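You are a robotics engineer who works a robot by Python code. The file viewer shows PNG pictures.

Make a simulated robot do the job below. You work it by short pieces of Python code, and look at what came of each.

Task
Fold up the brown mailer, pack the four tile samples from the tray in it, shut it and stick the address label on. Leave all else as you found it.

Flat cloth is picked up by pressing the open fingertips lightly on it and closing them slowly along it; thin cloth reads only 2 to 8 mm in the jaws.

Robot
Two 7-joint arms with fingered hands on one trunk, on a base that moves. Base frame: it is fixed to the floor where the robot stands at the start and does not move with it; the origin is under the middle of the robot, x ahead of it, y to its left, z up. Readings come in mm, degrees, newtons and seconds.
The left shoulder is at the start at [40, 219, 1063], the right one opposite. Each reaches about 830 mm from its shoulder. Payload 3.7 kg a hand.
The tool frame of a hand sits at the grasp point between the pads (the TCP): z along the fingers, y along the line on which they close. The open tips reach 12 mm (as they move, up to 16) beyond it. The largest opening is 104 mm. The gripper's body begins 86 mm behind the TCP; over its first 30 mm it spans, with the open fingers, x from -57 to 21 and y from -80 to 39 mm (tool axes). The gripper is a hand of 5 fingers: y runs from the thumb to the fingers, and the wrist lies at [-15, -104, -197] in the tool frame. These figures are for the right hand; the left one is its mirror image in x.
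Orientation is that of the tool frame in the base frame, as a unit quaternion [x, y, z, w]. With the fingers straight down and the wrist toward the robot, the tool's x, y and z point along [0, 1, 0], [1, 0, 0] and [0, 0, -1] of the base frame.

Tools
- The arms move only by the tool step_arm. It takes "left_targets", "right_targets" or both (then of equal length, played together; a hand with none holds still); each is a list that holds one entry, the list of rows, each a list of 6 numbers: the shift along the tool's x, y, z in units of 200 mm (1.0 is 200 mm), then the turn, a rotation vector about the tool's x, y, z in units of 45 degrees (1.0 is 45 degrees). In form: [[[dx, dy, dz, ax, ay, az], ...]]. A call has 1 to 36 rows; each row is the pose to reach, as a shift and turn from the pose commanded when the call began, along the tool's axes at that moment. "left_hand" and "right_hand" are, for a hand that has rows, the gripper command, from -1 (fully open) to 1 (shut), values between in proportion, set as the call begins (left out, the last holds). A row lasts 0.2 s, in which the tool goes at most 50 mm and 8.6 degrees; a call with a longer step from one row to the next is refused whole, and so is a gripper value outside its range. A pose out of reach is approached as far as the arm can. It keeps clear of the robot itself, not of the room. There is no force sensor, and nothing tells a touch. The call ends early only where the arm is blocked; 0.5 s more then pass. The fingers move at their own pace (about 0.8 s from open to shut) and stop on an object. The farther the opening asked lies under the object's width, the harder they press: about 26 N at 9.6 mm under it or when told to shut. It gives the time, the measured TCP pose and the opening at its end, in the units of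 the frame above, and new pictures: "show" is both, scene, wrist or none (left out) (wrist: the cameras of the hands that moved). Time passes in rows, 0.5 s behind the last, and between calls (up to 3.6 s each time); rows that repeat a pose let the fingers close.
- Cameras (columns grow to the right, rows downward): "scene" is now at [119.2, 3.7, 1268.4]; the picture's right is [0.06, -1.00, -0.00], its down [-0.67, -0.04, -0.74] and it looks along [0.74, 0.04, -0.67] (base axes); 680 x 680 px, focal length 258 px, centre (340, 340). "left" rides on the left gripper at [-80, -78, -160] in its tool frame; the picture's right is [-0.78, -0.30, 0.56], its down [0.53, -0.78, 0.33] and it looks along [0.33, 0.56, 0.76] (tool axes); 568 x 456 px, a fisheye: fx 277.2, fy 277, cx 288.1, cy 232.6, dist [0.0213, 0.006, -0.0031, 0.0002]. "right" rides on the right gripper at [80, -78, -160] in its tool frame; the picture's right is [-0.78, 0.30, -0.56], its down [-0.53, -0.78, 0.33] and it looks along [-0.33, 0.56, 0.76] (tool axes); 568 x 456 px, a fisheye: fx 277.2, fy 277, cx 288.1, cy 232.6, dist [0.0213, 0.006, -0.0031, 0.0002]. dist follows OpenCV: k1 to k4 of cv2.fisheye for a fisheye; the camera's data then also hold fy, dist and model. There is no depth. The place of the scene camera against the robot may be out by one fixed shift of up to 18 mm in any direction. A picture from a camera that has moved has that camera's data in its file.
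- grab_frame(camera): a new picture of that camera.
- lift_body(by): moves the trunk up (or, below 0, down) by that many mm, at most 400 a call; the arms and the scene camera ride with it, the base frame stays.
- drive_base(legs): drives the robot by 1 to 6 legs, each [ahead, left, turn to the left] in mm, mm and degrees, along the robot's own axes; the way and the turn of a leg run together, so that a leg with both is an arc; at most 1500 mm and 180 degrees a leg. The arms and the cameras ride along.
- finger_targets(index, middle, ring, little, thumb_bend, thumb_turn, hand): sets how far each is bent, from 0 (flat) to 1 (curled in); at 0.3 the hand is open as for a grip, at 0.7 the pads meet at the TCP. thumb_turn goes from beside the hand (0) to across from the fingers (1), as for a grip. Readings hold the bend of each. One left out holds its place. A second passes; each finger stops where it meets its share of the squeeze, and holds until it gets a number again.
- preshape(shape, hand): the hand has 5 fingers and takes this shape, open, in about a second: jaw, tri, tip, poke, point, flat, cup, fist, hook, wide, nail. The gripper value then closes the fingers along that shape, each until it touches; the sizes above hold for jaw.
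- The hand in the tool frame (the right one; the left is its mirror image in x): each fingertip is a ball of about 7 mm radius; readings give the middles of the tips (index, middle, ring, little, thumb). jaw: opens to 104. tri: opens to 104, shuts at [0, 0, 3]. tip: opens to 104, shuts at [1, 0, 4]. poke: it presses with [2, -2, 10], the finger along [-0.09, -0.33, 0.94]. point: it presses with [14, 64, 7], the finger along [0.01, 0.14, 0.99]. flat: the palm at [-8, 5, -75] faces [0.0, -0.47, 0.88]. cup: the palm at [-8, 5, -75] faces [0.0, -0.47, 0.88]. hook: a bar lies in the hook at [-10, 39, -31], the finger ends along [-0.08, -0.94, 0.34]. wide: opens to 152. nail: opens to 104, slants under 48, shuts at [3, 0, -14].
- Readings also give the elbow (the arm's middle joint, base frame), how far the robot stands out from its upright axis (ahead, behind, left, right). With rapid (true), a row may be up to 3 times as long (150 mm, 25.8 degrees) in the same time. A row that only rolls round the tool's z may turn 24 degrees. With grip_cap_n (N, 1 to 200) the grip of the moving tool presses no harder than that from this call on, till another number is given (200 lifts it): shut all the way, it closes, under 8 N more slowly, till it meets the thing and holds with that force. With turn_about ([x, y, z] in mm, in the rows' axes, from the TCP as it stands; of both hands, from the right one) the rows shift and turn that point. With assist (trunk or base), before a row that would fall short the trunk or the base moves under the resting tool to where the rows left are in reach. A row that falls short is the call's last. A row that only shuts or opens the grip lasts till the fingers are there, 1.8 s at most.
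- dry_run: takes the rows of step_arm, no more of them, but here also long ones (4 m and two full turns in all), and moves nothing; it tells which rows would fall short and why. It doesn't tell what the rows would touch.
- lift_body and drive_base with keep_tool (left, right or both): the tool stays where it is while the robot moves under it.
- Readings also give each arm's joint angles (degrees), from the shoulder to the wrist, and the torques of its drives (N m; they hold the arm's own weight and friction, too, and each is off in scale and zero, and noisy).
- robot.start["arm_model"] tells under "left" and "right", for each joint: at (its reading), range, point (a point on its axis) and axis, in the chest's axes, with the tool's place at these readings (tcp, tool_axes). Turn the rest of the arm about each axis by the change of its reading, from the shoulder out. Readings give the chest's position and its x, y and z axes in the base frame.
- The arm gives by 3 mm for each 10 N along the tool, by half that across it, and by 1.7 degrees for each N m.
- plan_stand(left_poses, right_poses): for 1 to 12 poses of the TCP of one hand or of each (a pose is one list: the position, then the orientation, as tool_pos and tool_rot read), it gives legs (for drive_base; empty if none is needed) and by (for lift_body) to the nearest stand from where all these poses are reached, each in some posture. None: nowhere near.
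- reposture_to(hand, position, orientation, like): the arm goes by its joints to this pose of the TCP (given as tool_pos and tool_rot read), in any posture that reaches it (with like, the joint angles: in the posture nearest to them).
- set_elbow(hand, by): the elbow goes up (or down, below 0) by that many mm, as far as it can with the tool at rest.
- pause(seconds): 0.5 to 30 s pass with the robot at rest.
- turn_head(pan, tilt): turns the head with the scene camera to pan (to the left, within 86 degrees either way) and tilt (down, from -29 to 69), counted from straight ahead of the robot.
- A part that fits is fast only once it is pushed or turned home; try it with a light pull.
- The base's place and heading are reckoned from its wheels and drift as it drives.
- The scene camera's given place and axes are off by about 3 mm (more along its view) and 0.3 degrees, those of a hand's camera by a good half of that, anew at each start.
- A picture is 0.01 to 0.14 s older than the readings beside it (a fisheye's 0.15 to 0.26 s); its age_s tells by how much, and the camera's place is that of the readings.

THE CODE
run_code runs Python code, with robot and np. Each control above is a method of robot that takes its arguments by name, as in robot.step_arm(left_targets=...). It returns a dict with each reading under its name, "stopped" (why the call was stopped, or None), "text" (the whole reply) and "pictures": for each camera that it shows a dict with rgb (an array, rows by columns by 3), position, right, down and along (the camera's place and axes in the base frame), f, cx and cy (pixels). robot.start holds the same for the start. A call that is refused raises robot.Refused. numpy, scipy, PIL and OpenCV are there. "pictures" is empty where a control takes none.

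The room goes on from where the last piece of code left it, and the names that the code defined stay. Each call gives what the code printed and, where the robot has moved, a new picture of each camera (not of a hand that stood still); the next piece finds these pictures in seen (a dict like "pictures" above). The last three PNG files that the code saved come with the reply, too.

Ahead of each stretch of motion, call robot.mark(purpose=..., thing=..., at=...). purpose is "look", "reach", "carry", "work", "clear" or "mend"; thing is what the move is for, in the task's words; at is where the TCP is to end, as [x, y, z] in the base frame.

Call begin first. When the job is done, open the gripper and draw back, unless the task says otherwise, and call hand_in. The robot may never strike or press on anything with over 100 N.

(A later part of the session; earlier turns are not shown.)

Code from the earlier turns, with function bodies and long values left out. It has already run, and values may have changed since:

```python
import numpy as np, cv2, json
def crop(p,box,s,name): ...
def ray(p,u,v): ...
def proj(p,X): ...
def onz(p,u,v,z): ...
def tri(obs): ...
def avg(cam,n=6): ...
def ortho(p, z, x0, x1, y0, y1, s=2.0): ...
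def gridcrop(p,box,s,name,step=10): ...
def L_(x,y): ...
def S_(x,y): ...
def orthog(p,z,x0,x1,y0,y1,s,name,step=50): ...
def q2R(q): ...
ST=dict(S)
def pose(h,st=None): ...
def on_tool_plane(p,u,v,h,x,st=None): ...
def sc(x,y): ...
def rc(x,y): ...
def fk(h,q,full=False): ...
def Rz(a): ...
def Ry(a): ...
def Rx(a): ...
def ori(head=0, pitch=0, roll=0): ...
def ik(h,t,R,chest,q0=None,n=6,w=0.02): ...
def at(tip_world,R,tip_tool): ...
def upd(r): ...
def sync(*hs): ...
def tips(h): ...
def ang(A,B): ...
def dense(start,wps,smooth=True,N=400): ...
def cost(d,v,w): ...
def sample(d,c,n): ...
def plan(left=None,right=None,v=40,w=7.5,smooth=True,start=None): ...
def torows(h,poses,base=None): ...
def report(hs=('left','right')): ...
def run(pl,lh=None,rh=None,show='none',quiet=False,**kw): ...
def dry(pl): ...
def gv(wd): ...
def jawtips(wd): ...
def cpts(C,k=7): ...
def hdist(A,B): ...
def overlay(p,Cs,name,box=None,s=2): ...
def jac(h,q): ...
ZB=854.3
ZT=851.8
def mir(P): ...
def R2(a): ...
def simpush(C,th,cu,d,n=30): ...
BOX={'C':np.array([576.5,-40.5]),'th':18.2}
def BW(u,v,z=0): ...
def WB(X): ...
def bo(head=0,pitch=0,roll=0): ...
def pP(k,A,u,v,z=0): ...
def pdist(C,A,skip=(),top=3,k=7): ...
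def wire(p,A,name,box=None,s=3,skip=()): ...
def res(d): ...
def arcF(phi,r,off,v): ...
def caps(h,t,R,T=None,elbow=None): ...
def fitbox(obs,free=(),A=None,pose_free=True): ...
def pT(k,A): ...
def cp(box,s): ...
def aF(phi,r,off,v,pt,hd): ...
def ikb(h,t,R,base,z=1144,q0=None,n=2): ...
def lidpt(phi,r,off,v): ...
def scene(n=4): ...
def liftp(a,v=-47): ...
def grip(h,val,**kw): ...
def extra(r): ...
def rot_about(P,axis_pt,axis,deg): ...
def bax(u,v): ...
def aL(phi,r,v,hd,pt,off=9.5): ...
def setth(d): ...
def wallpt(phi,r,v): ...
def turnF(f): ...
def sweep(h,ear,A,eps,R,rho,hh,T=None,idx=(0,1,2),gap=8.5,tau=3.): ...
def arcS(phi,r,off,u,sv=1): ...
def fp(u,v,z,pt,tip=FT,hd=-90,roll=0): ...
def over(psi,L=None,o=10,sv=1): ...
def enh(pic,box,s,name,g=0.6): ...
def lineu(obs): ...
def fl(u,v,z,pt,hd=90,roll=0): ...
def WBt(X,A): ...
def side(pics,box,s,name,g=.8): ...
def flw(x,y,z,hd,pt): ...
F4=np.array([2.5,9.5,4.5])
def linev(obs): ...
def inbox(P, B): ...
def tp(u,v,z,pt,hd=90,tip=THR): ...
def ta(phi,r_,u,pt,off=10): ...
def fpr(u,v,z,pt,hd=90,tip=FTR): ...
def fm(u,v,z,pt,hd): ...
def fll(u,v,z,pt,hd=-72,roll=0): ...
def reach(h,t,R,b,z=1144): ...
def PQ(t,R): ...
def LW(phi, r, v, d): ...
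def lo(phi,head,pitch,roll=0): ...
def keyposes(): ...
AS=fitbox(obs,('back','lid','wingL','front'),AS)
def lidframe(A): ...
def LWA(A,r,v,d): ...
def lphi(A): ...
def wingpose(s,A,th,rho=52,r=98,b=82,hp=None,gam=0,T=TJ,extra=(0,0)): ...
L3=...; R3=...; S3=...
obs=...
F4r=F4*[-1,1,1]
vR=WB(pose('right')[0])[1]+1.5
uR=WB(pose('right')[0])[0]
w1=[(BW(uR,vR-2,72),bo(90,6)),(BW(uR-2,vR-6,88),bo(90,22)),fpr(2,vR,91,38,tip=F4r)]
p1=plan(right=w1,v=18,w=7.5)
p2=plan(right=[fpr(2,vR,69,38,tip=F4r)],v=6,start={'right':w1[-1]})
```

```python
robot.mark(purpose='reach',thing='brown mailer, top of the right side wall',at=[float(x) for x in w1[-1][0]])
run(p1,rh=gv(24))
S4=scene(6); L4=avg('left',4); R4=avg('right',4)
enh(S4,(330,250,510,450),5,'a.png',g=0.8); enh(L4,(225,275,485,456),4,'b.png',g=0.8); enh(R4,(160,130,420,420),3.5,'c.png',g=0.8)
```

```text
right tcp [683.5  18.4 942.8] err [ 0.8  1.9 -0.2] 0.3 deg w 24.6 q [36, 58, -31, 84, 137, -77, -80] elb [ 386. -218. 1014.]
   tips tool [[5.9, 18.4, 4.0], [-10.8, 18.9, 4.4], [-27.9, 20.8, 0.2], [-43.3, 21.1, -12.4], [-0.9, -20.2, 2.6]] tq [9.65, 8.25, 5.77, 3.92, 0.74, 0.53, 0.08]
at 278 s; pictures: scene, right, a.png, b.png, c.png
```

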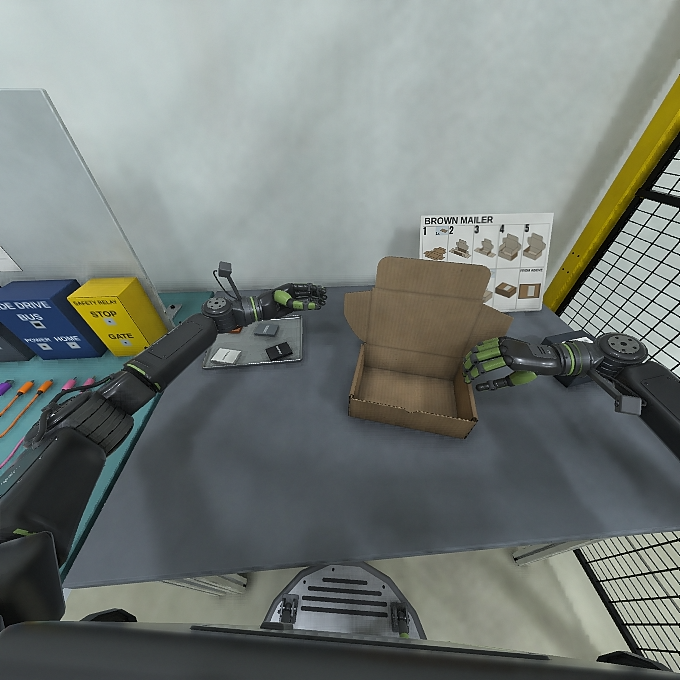

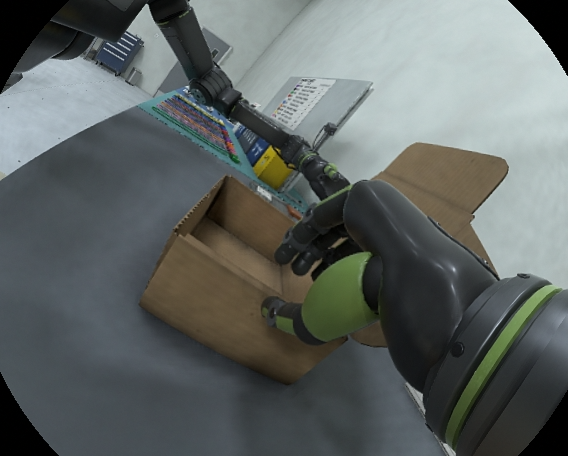

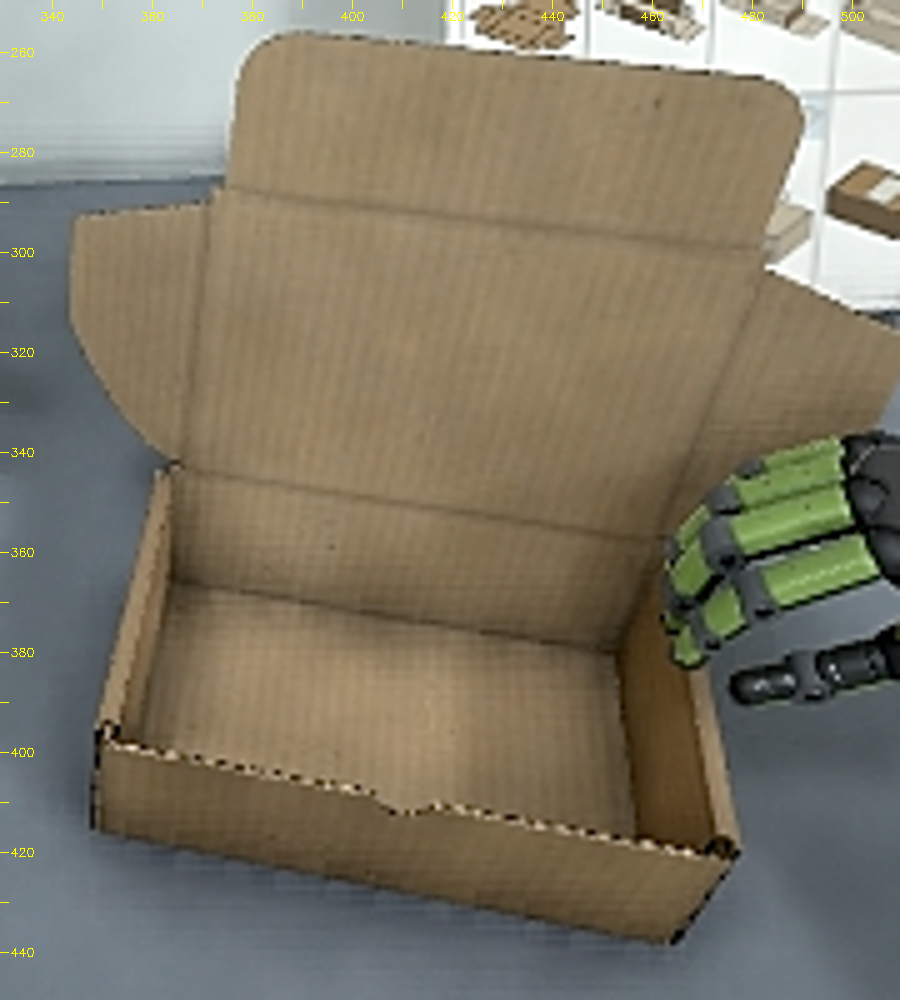

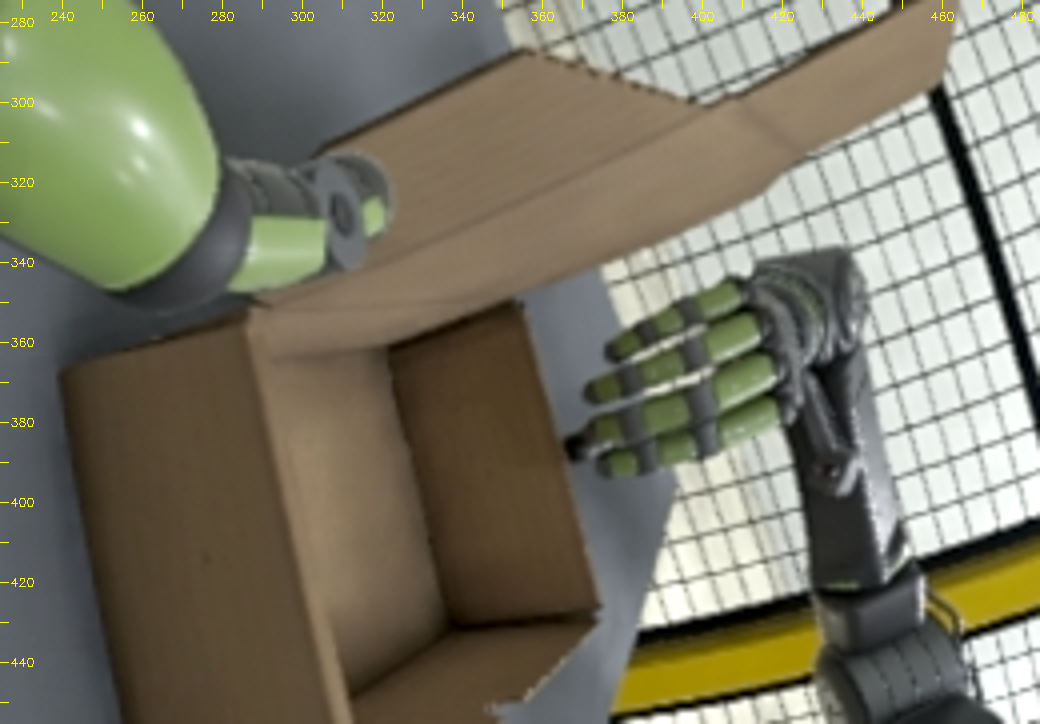

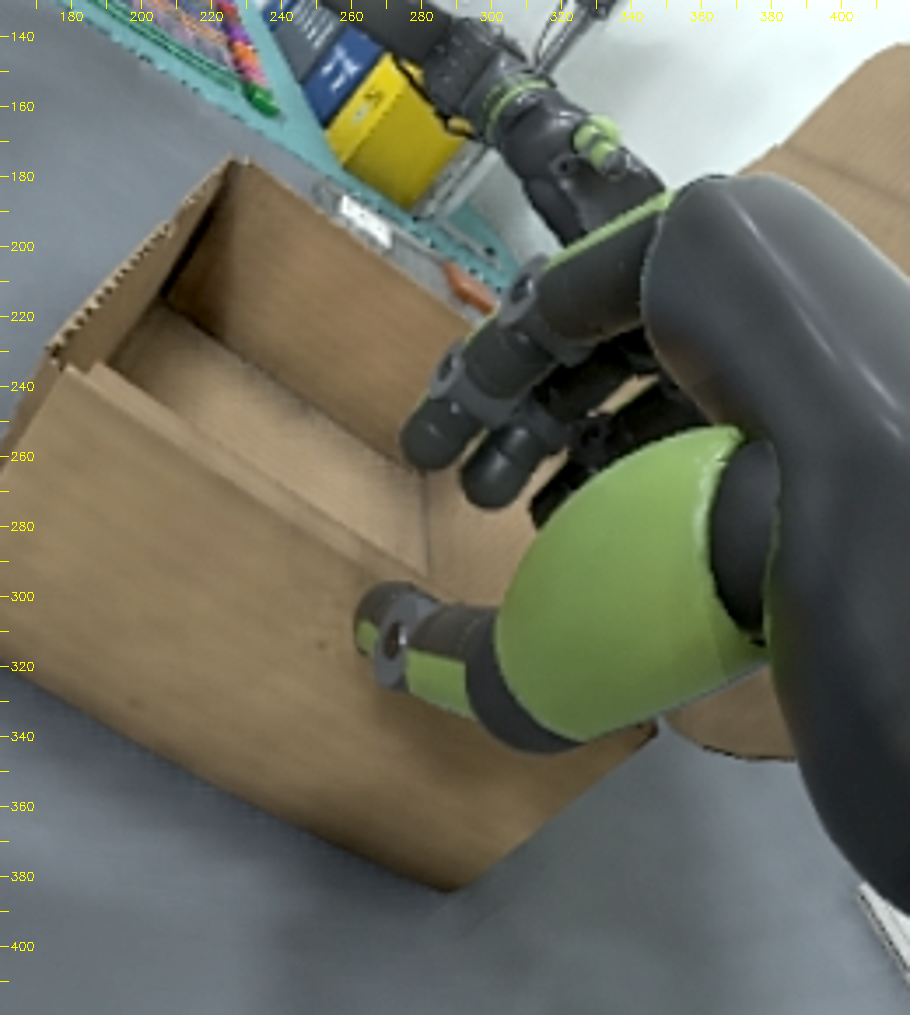

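```python
obs=[(S4,(348,415.5),'base',(-76,118,-2.5)),(S4,(464.5,438.3),'base',(-76,-118,-2.5)),(S4,(372.5,287.3),'lid',(299,109)),(S4,(344.5,293),'wingL',(271,174)),(S4,(452.5,380.3),'base',(76,-111,0)),(S4,(364,365.5),'base',(76,111,0)),(S4,(351.5,398.5),'front',(-149,115)),(S4,(474.5,420.7),'front',(-149,-115)),
(L4,(239.5,367.5),'base',(76,118,-2.5)),(L4,(356,286.5),'wingL',(271,174)),(L4,(409,297.5),'lid',(299,109)),(R4,(288,384),'base',(76,-118,-2.5)),(R4,(207,215),'base',(-76,111,0))]
AS=fitbox(obs,('lid','wingL','front'),AS)
for nm,o in {'stripFR':[(S4,471.5,417.3),(R4,189,233.5)],'stripBR':[(L4,353,350),(R4,347,339)],'outerFR':[(S4,477,420),(R4,179,234.5)],'stripFL':[(S4,353,394),(R4,231,175.5)]}.items():
    X,e=tri(o); print(nm,WB(X).round(1),np.round(e,1))
for z in(73,76): print(z,[WB(onz(R4,*px,ZB+z)).round(1) for px in [(189,233.5),(282,295),(184,238),(272,295)]],[WB(onz(S4,*px,ZB+z)).round(1) for px in [(470,400),(473.5,400)]])
print(WB(tips('right')).round(1))
```

```text
C [705.9 140.3] th -9.6 {'back': 87, 'lid': -4.3, 'front': 84.7, 'earBR': 90, 'earBL': 90, 'earFR': 90, 'earFL': 90, 'wingR': 0, 'wingL': -15.8, 'tuck': 0.8, 'tilt': 0, 'outL': 90, 'inL': 178, 'outR': 90, 'inR': 178, 'roll': 0, 'dz': 0} res [ 1.4  0.1 -2.4 -0.5 -0.5 -0.8 -0.3 -1.  -0.7 -0.5 -0.8 -0.2 -0.3 -0.2
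 -0.8  0.3  1.2  1.7  4.  -1.5  0.3 -1.   0.1  0.  -2.4  1.5]
stripFR [ -76.2 -111.2   74.6] [0.8 0.8]
stripBR [  81.5 -113.6   70.7] [2.2 2.2]
outerFR [ -80.7 -120.3   74.6] [0.1 0.1]
stripFL [-77.8 112.4  77.6] [1.9 1.9]
73 [array([ -75.6, -107.2,   73. ]), array([  10.3, -107.3,   73. ]), array([ -76.6, -117.2,   73. ]), array([   0.4, -116.1,   73. ])] [array([ -36.1, -114.8,   73. ]), array([ -34.6, -121.5,   73. ])]
76 [array([ -75.5, -113. ,   76. ]), array([   7.8, -113.1,   76. ]), array([ -76.4, -122.7,   76. ]), array([  -1.8, -121.6,   76. ])] [array([ -38.6, -113.5,   76. ]), array([ -37.1, -120.2,   76. ])]
[[  -9.  -107.5   96.7]
 [   7.6 -105.6   96.8]
 [  24.7 -105.4  101.3]
 [  40.6 -111.7  111.5]
 [   0.3 -138.1   74. ]]
at 278 s; pictures: none, as the robot has not moved
```

```python
TJ=np.array(ST['left_fingertips'])*[-1,1,1]; print(TJ)
st=wingpose(1,AS,-16,rho=55,extra=(0,-9),T=TJ)
mid=wingpose(1,AS,-16,rho=55,extra=(28,-16),T=TJ)
p2=plan(left=[mid,st],right=[fpr(0,-116.5,86,38,tip=F4r),fpr(0,-116.5,69,38,tip=F4r)],v=14)
print(dry(p2)['text'][:40],len(p2['left']))
for (t,R),(t2,R2m) in zip(p2['left'],p2['right']): print(WB(t).round(),pdist(caps('left',t,R,TJ),AS,top=2),WB(t2).round(),pdist(caps('right',t2,R2m,jawtips(5)),AS,top=2))
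for th,rho in((-16,55),(0,55),(20,55),(45,54),(70,52),(90,51),(105,50),(120,50)):
    t,R=wingpose(1,AS,th,rho=rho,T=TJ); print(th,WB(t).round(),pdist(caps('left',t,R,TJ),{**AS,'wingL':th},top=3))
```

```text
[[  5.6  32.2   4. ]
 [-11.5  32.4   3.9]
 [-27.4  32.8  -0.6]
 [-42.   34.8 -11.2]
 [  0.2 -32.8   3.4]]
9 rows; every row is in reach
left fingertips at the last pose, as now bent (base frame): [[918.0, 258.0, 1020.0], [916.0, 258.0, 1003.0], [916.0, 262.0, 986.0], [919.0, 273.0, 972.0], [856.0, 279.0, 1022.0]]
right fingertips at the last pose, as now bent (base frame): [[678.0, 35.0, 930.0], [695.0, 32.0, 930.0], [712.0, 28.0, 934.0], [725.0, 19.0, 944.0], [679.0, 3.0, 907.0]]
every row is in reach
left fingertips at 9
[119. 231. 163.] [(53.0, 'wingL', 'th'), (110.6, 'lid', 'th')] [  -2. -126.   89.] [(3.0, 'inR', 'f0'), (3.4, 'outR', 'f0')]
[130. 227. 163.] [(46.2, 'wingL', 'th'), (106.9, 'lid', 'th')] [  -2. -126.   88.] [(2.3, 'inR', 'f0'), (2.7, 'outR', 'f0')]
[142. 220. 163.] [(38.9, 'wingL', 'th'), (102.2, 'lid', 'th')] [  -2. -127.   85.] [(-0.2, 'inR', 'f1'), (0.3, 'outR', 'f0')]
[152. 211. 163.] [(32.0, 'wingL', 'th'), (96.6, 'lid', 'th')] [  -3. -127.   82.] [(-3.7, 'inR', 'f1'), (-2.9, 'outR', 'f1')]
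[160. 201. 163.] [(25.1, 'wingL', 'th'), (89.2, 'lid', 'th')] [  -3. -127.   78.] [(-7.2, 'inR', 'f1'), (-5.5, 'outR', 'f0')]
[165. 188. 163.] [(18.3, 'wingL', 'th'), (79.7, 'lid', 'th')] [  -3. -127.   75.] [(-8.5, 'inR', 'f0'), (-6.6, 'outR', 'f2')]
[164. 174. 163.] [(11.9, 'wingL', 'th'), (67.6, 'lid', 'th')] [  -3. -127.   71.] [(-8.6, 'inR', 'f0'), (-7.5, 'outR', 'f2')]
[161. 164. 163.] [(7.8, 'wingL', 'th'), (56.4, 'lid', 'th')] [  -3. -127.   68.] [(-8.7, 'inR', 'f1'), (-7.5, 'outR', 'f2')]
[158. 158. 164.] [(5.4, 'wingL', 'th'), (50.3, 'lid', 'th')] [  -3. -127.   67.] [(-8.7, 'inR', 'f0'), (-7.5, 'outR', 'f2')]
-16 [149. 158. 165.] [(-3.5, 'wingL', 'th'), (46.0, 'lid', 'th'), (68.8, 'tuck', 'th')]
0 [134. 163. 167.] [(-1.0, 'wingL', 'th'), (46.4, 'lid', 'th'), (69.3, 'tuck', 'th')]
20 [115. 163. 169.] [(-1.0, 'wingL', 'th'), (46.8, 'lid', 'th'), (69.6, 'tuck', 'th')]
45 [ 94. 153. 172.] [(-1.0, 'wingL', 'th'), (38.6, 'lid', 'f0'), (59.1, 'tuck', 'f0')]
70 [ 80. 135. 174.] [(-1.0, 'wingL', 'th'), (15.6, 'lid', 'f0'), (44.0, 'tuck', 'f0')]
90 [ 74. 117. 174.] [(-1.0, 'wingL', 'th'), (3.3, 'lid', 'f0'), (37.7, 'tuck', 'f0')]
105 [ 75. 104. 174.] [(-1.0, 'wingL', 'th'), (3.5, 'lid', 'f0'), (37.5, 'tuck', 'f0')]
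120 [ 77.  91. 174.] [(-1.0, 'wingL', 'th'), (6.2, 'lid', 'f0'), (38.3, 'tuck', 'f0')]
at 278 s; pictures: scene
```

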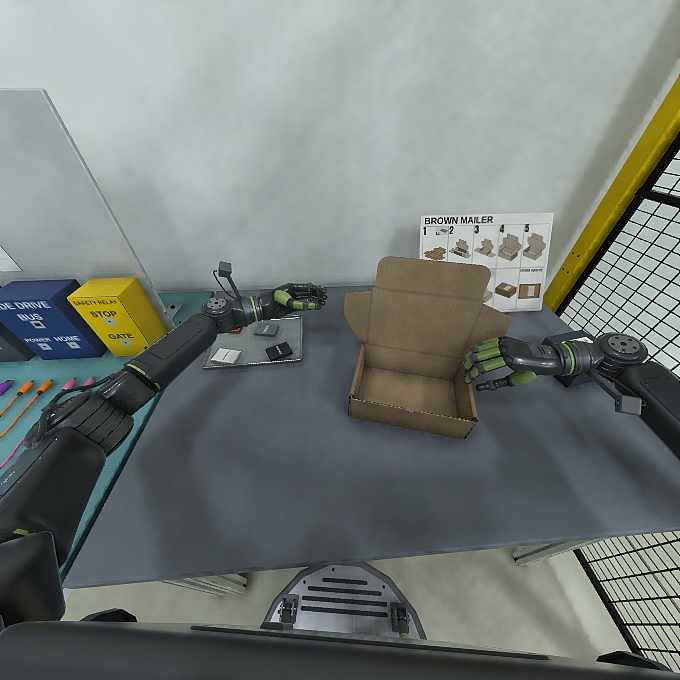

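```python
def jt(w):
    T=jawtips(w); T[:,2]=[4,4,0,-12,3.3]; return T
TJ=jt(56)
st=wingpose(1,AS,-16,rho=55,extra=(0,-9),T=TJ); mid=wingpose(1,AS,-16,rho=55,extra=(28,-16),T=TJ)
pe=fpr(0,-116.5,68,38,tip=F4r)
p2=plan(left=[mid,st],right=[fpr(0,-116.5,86,38,tip=F4r),pe],v=14)
tq0=np.array(ST['right_joint torques'])
robot.mark(purpose='work',thing='brown mailer, top of the right side wall',at=[float(x) for x in pe[0]])
run(p2,lh=gv(56),rh=gv(5)); print(WB(tips('right')).round(1))
S5=scene(4); L5=avg('left',4); R5=avg('right',4)
side([R4,R5],(130,190,380,400),3,'b.png'); wire(S5,AS,'a.png',(310,240,530,470),4)
```

```text
left tcp [ 891.9  270.6 1018.4] err [0.8 1.8 0.8] 0.4 deg w 54.6 q [66, 15, -50, 37, 137, -56, 7] elb [ 559.  549. 1030.]
   tips tool [[-5.7, 34.7, 3.5], [10.4, 34.6, 3.1], [27.8, 36.1, 0.3], [42.4, 37.3, -12.0], [-0.1, -35.5, 2.3]] tq [16.22, 1.15, 4.42, 2.87, 0.97, -0.35, -0.13]
right tcp [682.4  15.3 930.9] err [ 0.1 -0.4 10.9] 1.2 deg w 5.7 q [30, 60, -29, 87, 138, -71, -82] elb [ 370. -227. 1010.]
   tips tool [[5.2, 10.2, 4.2], [-10.6, 12.1, 5.3], [-28.9, 10.0, 0.4], [-42.5, 11.1, -11.4], [0.1, -10.7, 2.7]] tq [2.63, 7.99, 0.66, 1.04, -1.56, -0.07, -0.12]
[[  -7.5 -116.6   79.7]
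 [   8.3 -114.5   80.2]
 [  26.5 -119.3   82.9]
 [  40.  -125.9   92.9]
 [  -2.4 -133.8   67.8]]
at 281 s; pictures: scene, right, left, _t.png, b.png, a.png
```

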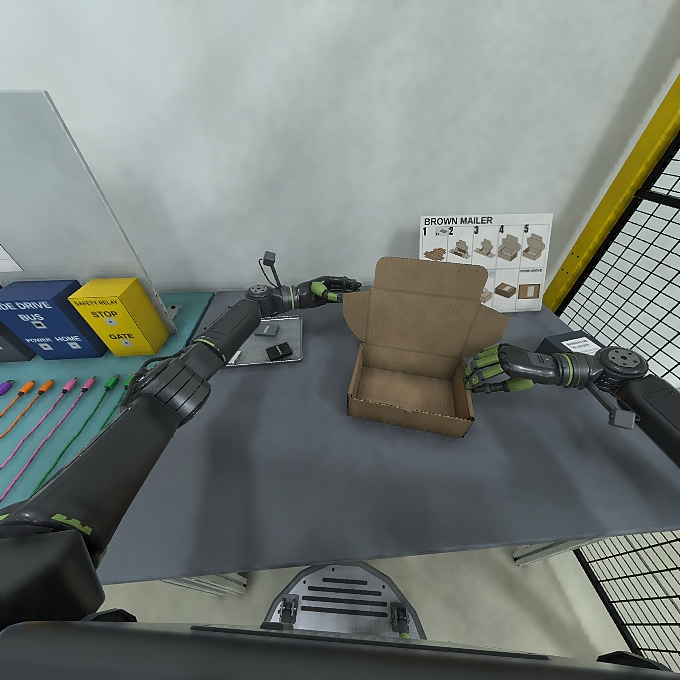

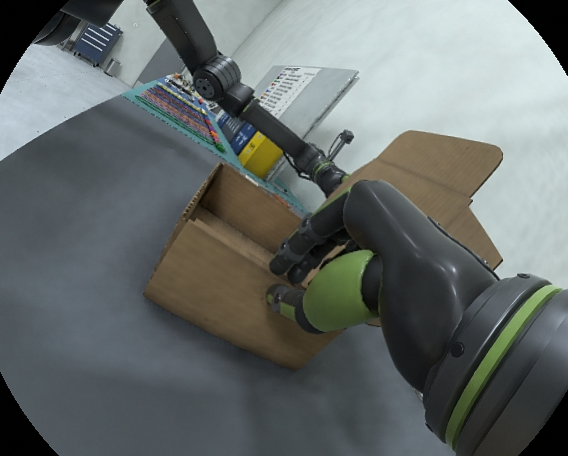

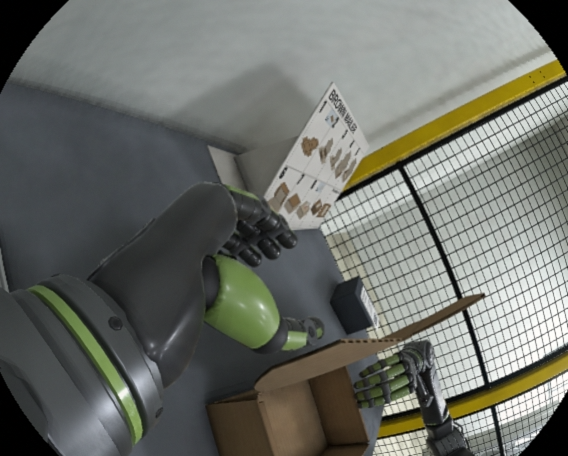

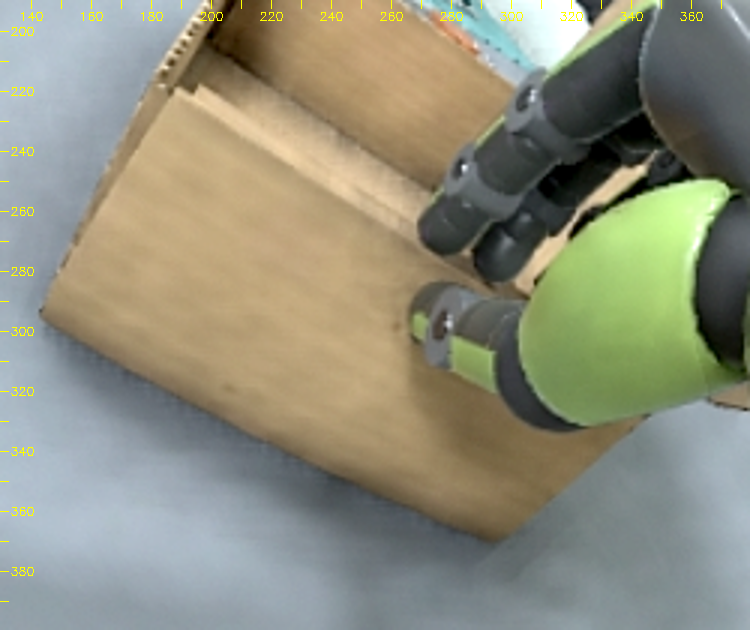

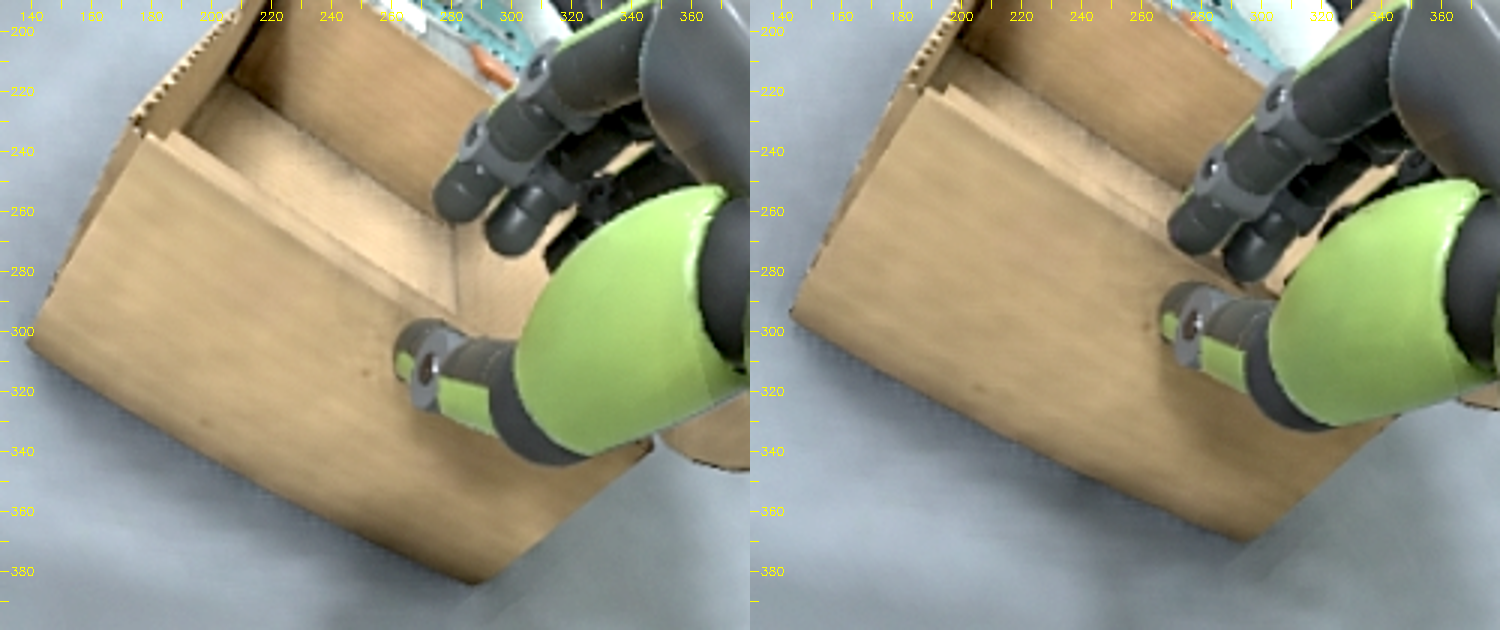

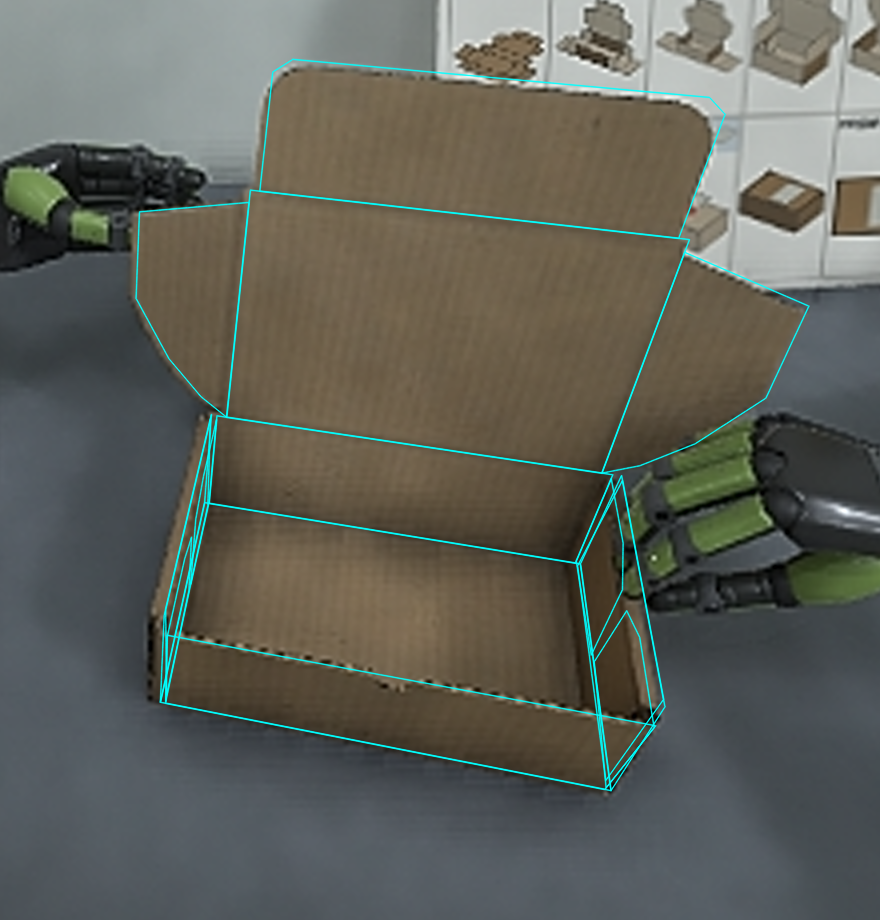

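```python
BOX['C']=BOX['C']+R2(BOX['th'])@np.array([0,2.5])
wp=[wingpose(1,AS,th,rho=rho,T=TJ) for th,rho in((0,56),(20,56),(45,55),(65,54))]
pl=plan(left=wp,v=15); print(len(pl['left']),dry(pl)['text'][:40])
robot.mark(purpose='work',thing='brown mailer, left wing of the lid',at=[float(x) for x in wingpose(1,AS,120,rho=51,T=TJ)[0]])
run(pl); report(['right'])
S6=scene(4); L6=avg('left',4)
wire(S6,{**AS,'wingL':65},'a.png',(310,240,530,470),4); wire(L6,{**AS,'wingL':65},'b.png',(150,150,568,456),2)
```

```text
8 rows; every row is in reach
left fingertips at the last pose, as now bent (base frame): [[844.0, 253.0, 1030.0], [842.0, 253.0, 1013.0], [842.0, 257.0, 996.0], [846.0, 268.0, 980.0], [777.0, 276.0, 1032.0]]
8 every row is in reach
left fingertips at
left tcp [ 812.7  267.9 1026.7] err [ 0.9  2.3 -0.8] 0.4 deg w 56.0 q [56, 31, -54, 74, 135, -39, 20] elb [514. 629. 999.]
   tips tool [[-5.7, 34.7, 3.5], [10.4, 34.6, 3.1], [27.8, 36.1, 0.3], [42.4, 37.3, -12.0], [-0.1, -35.5, 2.3]] tq [13.23, 2.46, 6.38, 2.21, 0.76, -0.25, -0.24]
right tcp [682.3  17.4 928.8] err [-0.   1.7  8.8] 1.2 deg w 5.6 q [30, 60, -29, 87, 138, -71, -82] elb [ 370. -224. 1008.]
   tips tool [[5.0, 8.5, 4.0], [-11.3, 10.0, 4.3], [-28.9, 10.0, 0.4], [-42.5, 11.1, -11.4], [0.1, -10.7, 2.7]] tq [3.37, 9.51, 0.61, 0.55, -1.56, -0.14, -0.18]
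at 283 s; pictures: scene, left, a.png, b.png
```

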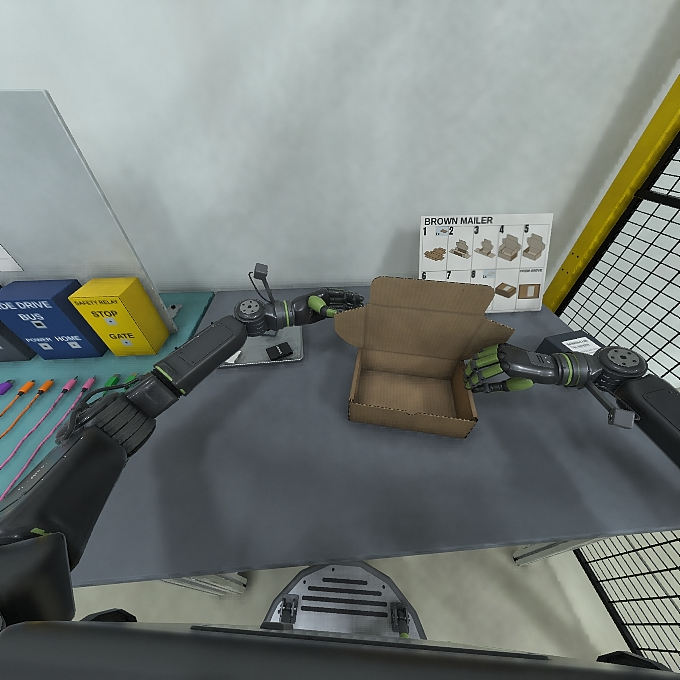

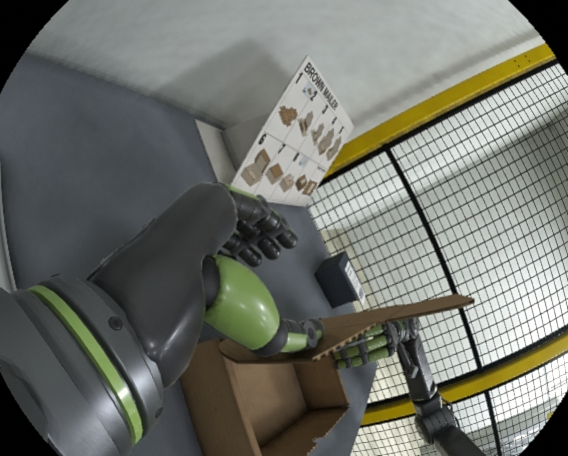

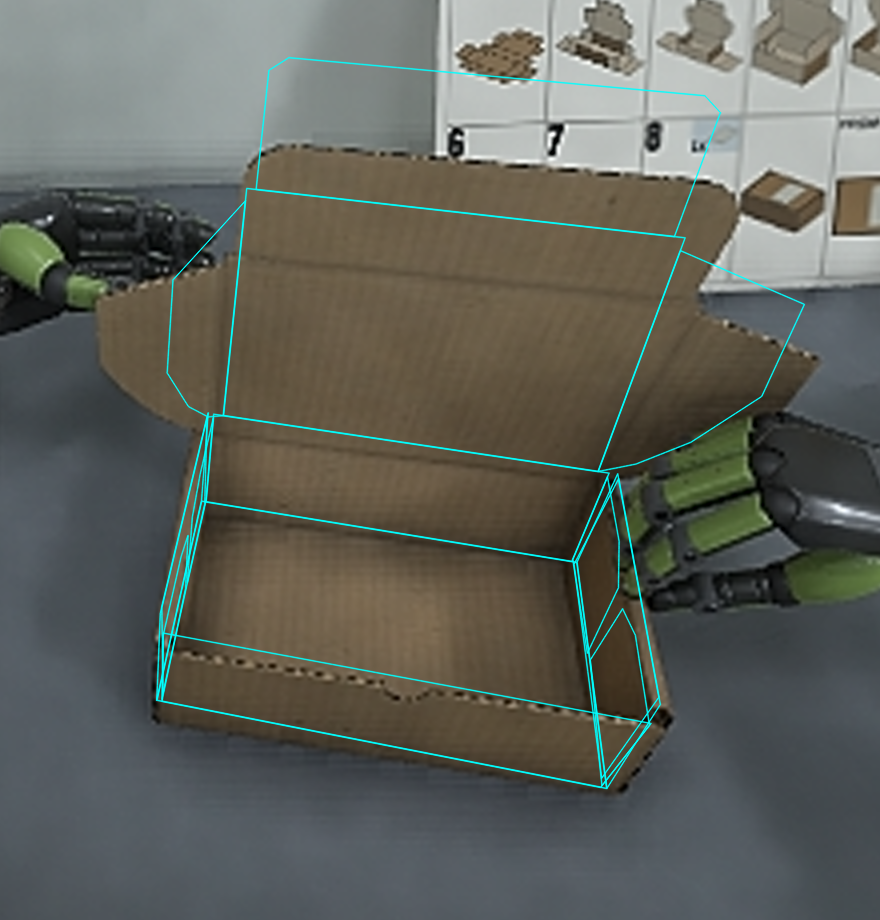

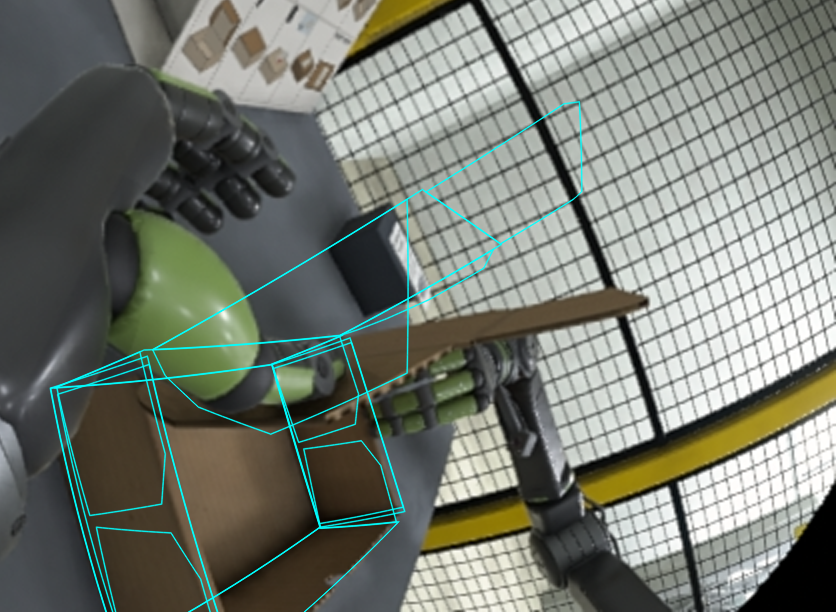

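```python
enh(S6,(325,265,525,450),5,'a.png',g=0.8); enh(L6,(170,280,490,456),3.3,'b.png',g=0.7)
```

```text
at 283 s; pictures: a.png, b.png
```

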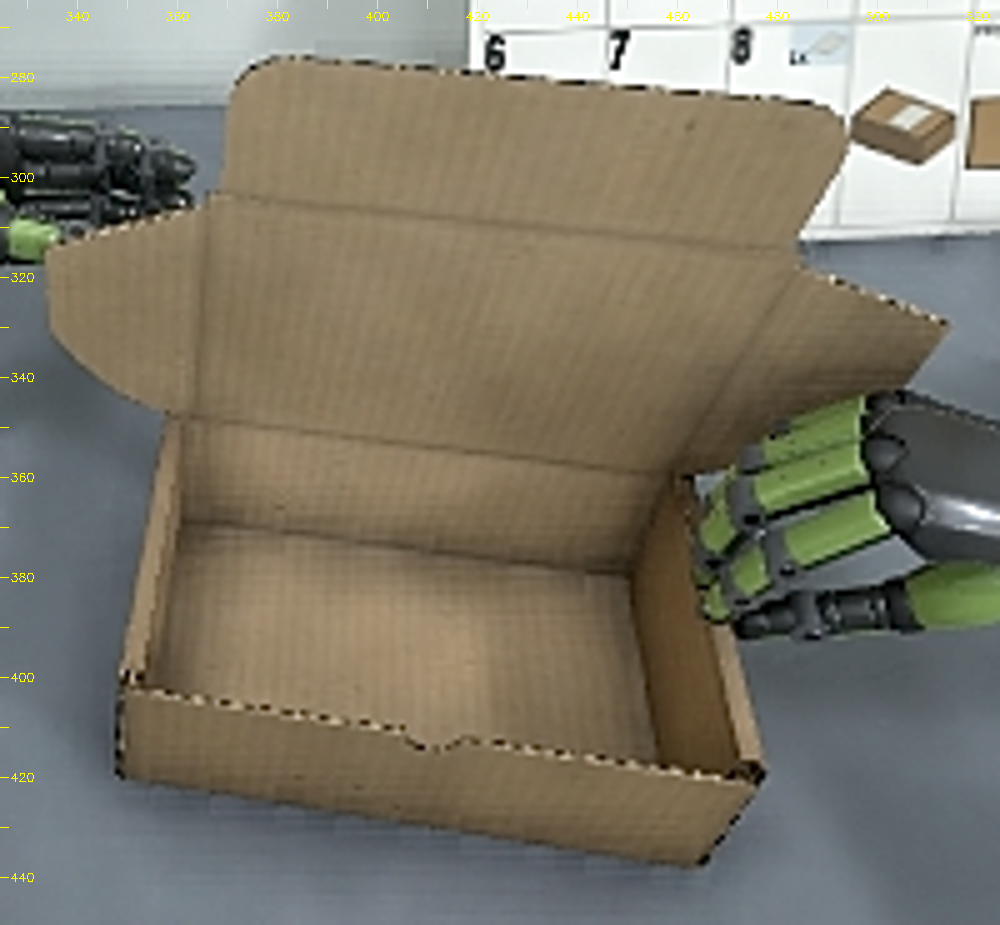

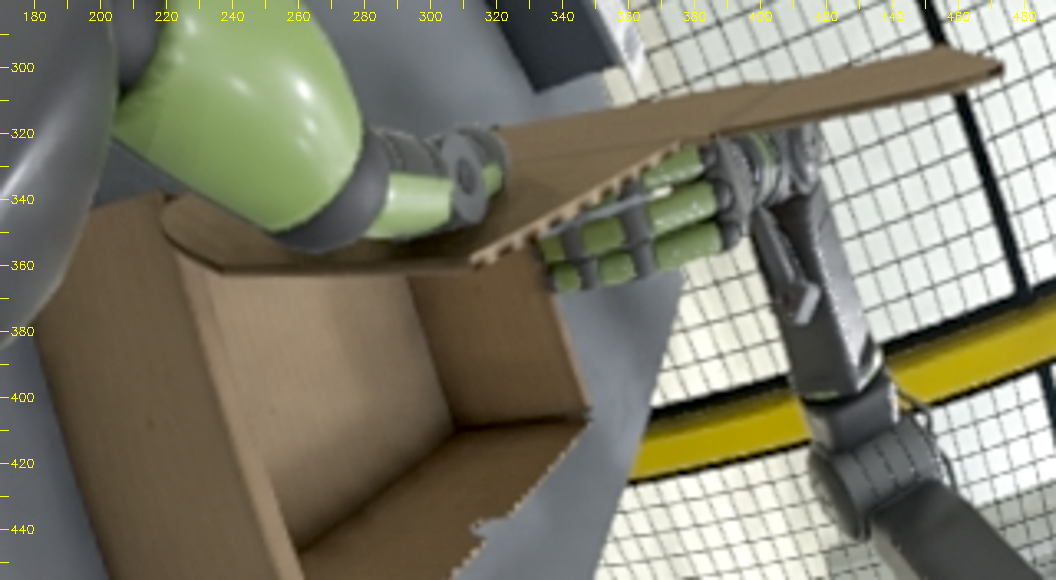

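```python
obs=[(S6,(348,420),'base',(-76,118,-2.5)),(S6,(465,437.7),'base',(-76,-118,-2.5)),(S6,(366.3,303),'lid',(299,109)),(S6,(333.7,314.3),'wingL',(271,174)),(S6,(514.5,329),'wingR',(271,-174)),(S6,(450.7,379.5),'base',(76,-111,0)),(S6,(361,369),'base',(76,111,0)),(S6,(351,402.5),'front',(-149,115)),(S6,(475,421),'front',(-149,-115)),(S6,(363,347.7),'back',(151,109)),
(L6,(312.5,359.5),'wingL',(271,174)),(L6,(236,361.5),'wingL',(215,174)),(L6,(386,321),'wingL',(292,109))]
A6=fitbox(obs,('lid','wingL','front'),AS)
T=pT('lid',A6); X=tips('left'); print(((X-T[:3,3])@T[:3,:3]-[151,109,0]).round(1))
print(pdist(caps('left',*pose('left')),A6),pdist(caps('right',*pose('right')),A6,top=6))
```

```text
C [697.4 143.1] th -7.0 {'back': 87, 'lid': 14.0, 'front': 87.0, 'earBR': 90, 'earBL': 90, 'earFR': 90, 'earFL': 90, 'wingR': 0, 'wingL': 8.6, 'tuck': 0.8, 'tilt': 0, 'outL': 90, 'inL': 178, 'outR': 90, 'inR': 178, 'roll': 0, 'dz': 0} res [ 1.4  1.1 -1.8  1.5  0.1 -0.2  0.2 -1.4  0.3 -0.9 -0.8  1.1 -0.2 -0.2
  0.6  0.1 -0.1  0.   0.5 -0.8  4.  -0.1 -0.7 -0.4 -8.3  1.9]
[[ 87.1  19.3 -71.1]
 [ 71.8  19.7 -66.1]
 [ 54.6  22.2 -62.6]
 [ 39.7  34.2 -61.4]
 [103.   33.3  -3.9]]
[(-1.7, 'wingL', 'th'), (24.1, 'lid', 'th'), (49.9, 'tuck', 'th')] [(-8.6, 'inR', 'f1'), (-6.9, 'outR', 'f2'), (0.3, 'earBR', 'f2'), (7.4, 'earFR', 'f0'), (10.0, 'wingR', 'palm'), (26.3, 'lid', 'p3')]
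at 283 s; pictures: none, as the robot has not moved
```

```python
AS=dict(A6)
seq=[(17,48,14,96,96),(33,57,15,88,94),(53,57,14,83,92),(72,54,11,82,90)]
wp=[wingpose(1,{**AS,'lid':l},th,rho=rho,r=r,hp=hp,T=TJ) for th,rho,l,r,hp in seq]
for (t,R),(th,rho,l,r,hp) in zip(wp,seq): print(WB(t).round(),pdist(caps('left',t,R,TJ),{**AS,'wingL':th,'lid':l}))
pl=plan(left=wp,v=13); print(len(pl['left']),dry(pl)['text'][:40])
run(pl); report(['right'])
S7=scene(4); L7=avg('left',4)
A7={**AS,'wingL':72,'lid':11}
wire(S7,A7,'a.png',(310,240,530,470),4); wire(L7,A7,'b.png',(150,150,568,456),2)
```

```text
[ 93. 156. 164.] [(-1.0, 'wingL', 'th'), (39.8, 'lid', 'th'), (65.8, 'tuck', 'th')]
[ 75. 160. 154.] [(-1.0, 'wingL', 'th'), (49.0, 'lid', 'th'), (56.4, 'outL', 'f3')]
[ 61. 149. 148.] [(-1.0, 'wingL', 'th'), (31.2, 'lid', 'f1'), (40.0, 'outL', 'f3')]
[ 57. 133. 149.] [(-1.0, 'wingL', 'th'), (15.0, 'lid', 'f1'), (30.0, 'outL', 'f3')]
8 rows; every row is in reach
left fingertips at the last pose, as now bent (base frame): [[803.0, 257.0, 1010.0], [803.0, 257.0, 993.0], [805.0, 261.0, 976.0], [810.0, 272.0, 961.0], [734.0, 277.0, 1004.0]]
8 every row is in reach
left fingertips at
left tcp [ 769.6  270.2 1004.5] err [-0.3  2.1  0.8] 0.2 deg w 55.6 q [46, 34, -49, 86, 133, -32, 13] elb [476. 650. 964.]
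   tips tool [[-5.7, 34.7, 3.5], [10.4, 34.6, 3.1], [27.8, 36.1, 0.3], [42.4, 37.3, -12.0], [1.1, -36.6, 2.5]] tq [11.32, 2.94, 6.01, 3.33, 0.53, -0.38, -0.2]
right tcp [682.   16.1 930.6] err [-0.3  0.4 10.6] 1.2 deg w 6.0 q [30, 60, -29, 87, 138, -71, -82] elb [ 367. -223. 1006.]
   tips tool [[5.7, 10.3, 4.2], [-9.1, 8.8, 3.0], [-28.9, 10.0, 0.4], [-42.5, 11.1, -11.4], [0.1, -10.7, 3.5]] tq [2.66, 8.65, 0.91, 0.78, -1.43, -0.37, -0.03]
at 286 s; pictures: scene, left, a.png, b.png
```

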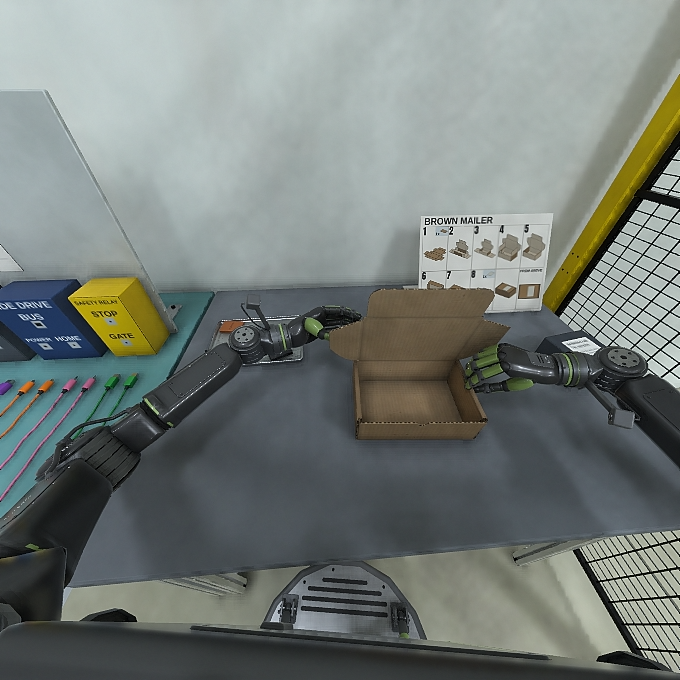

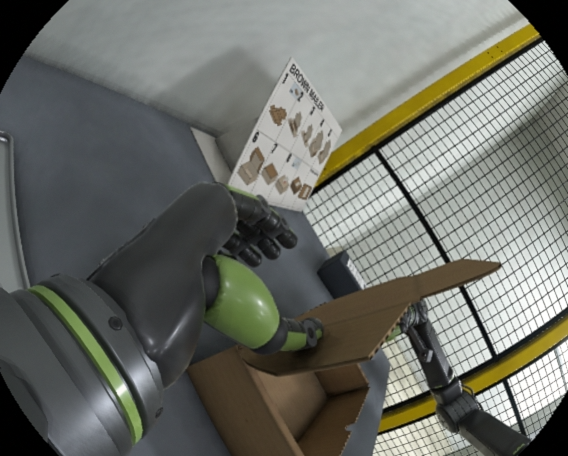

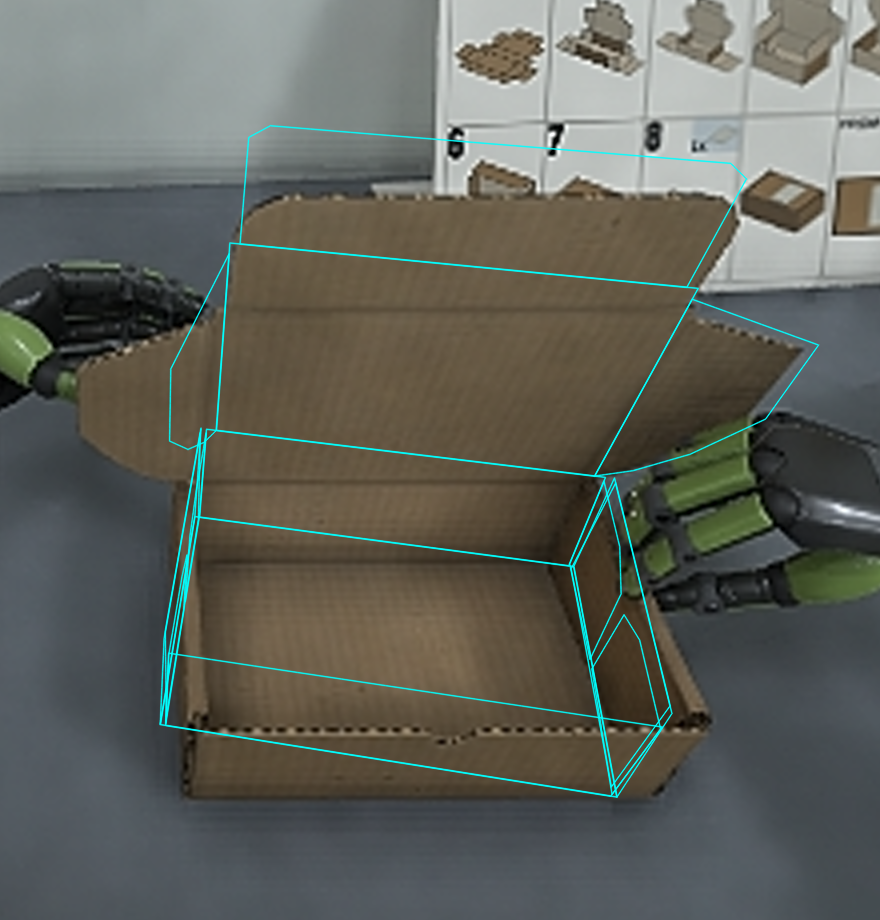

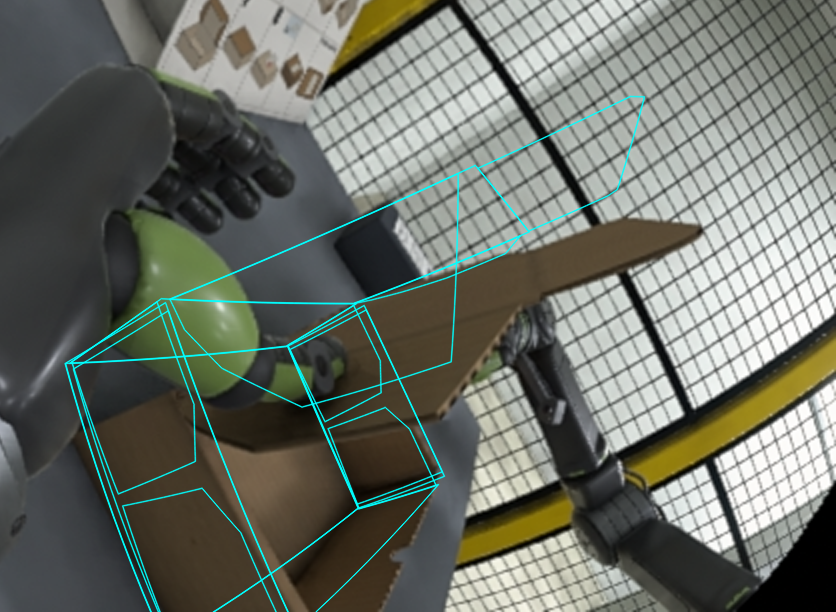

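```python
enh(S7,(320,275,520,450),5,'a.png',g=0.8); enh(L7,(170,250,510,456),3,'b.png',g=0.7)
```

```text
at 286 s; pictures: a.png, b.png
```

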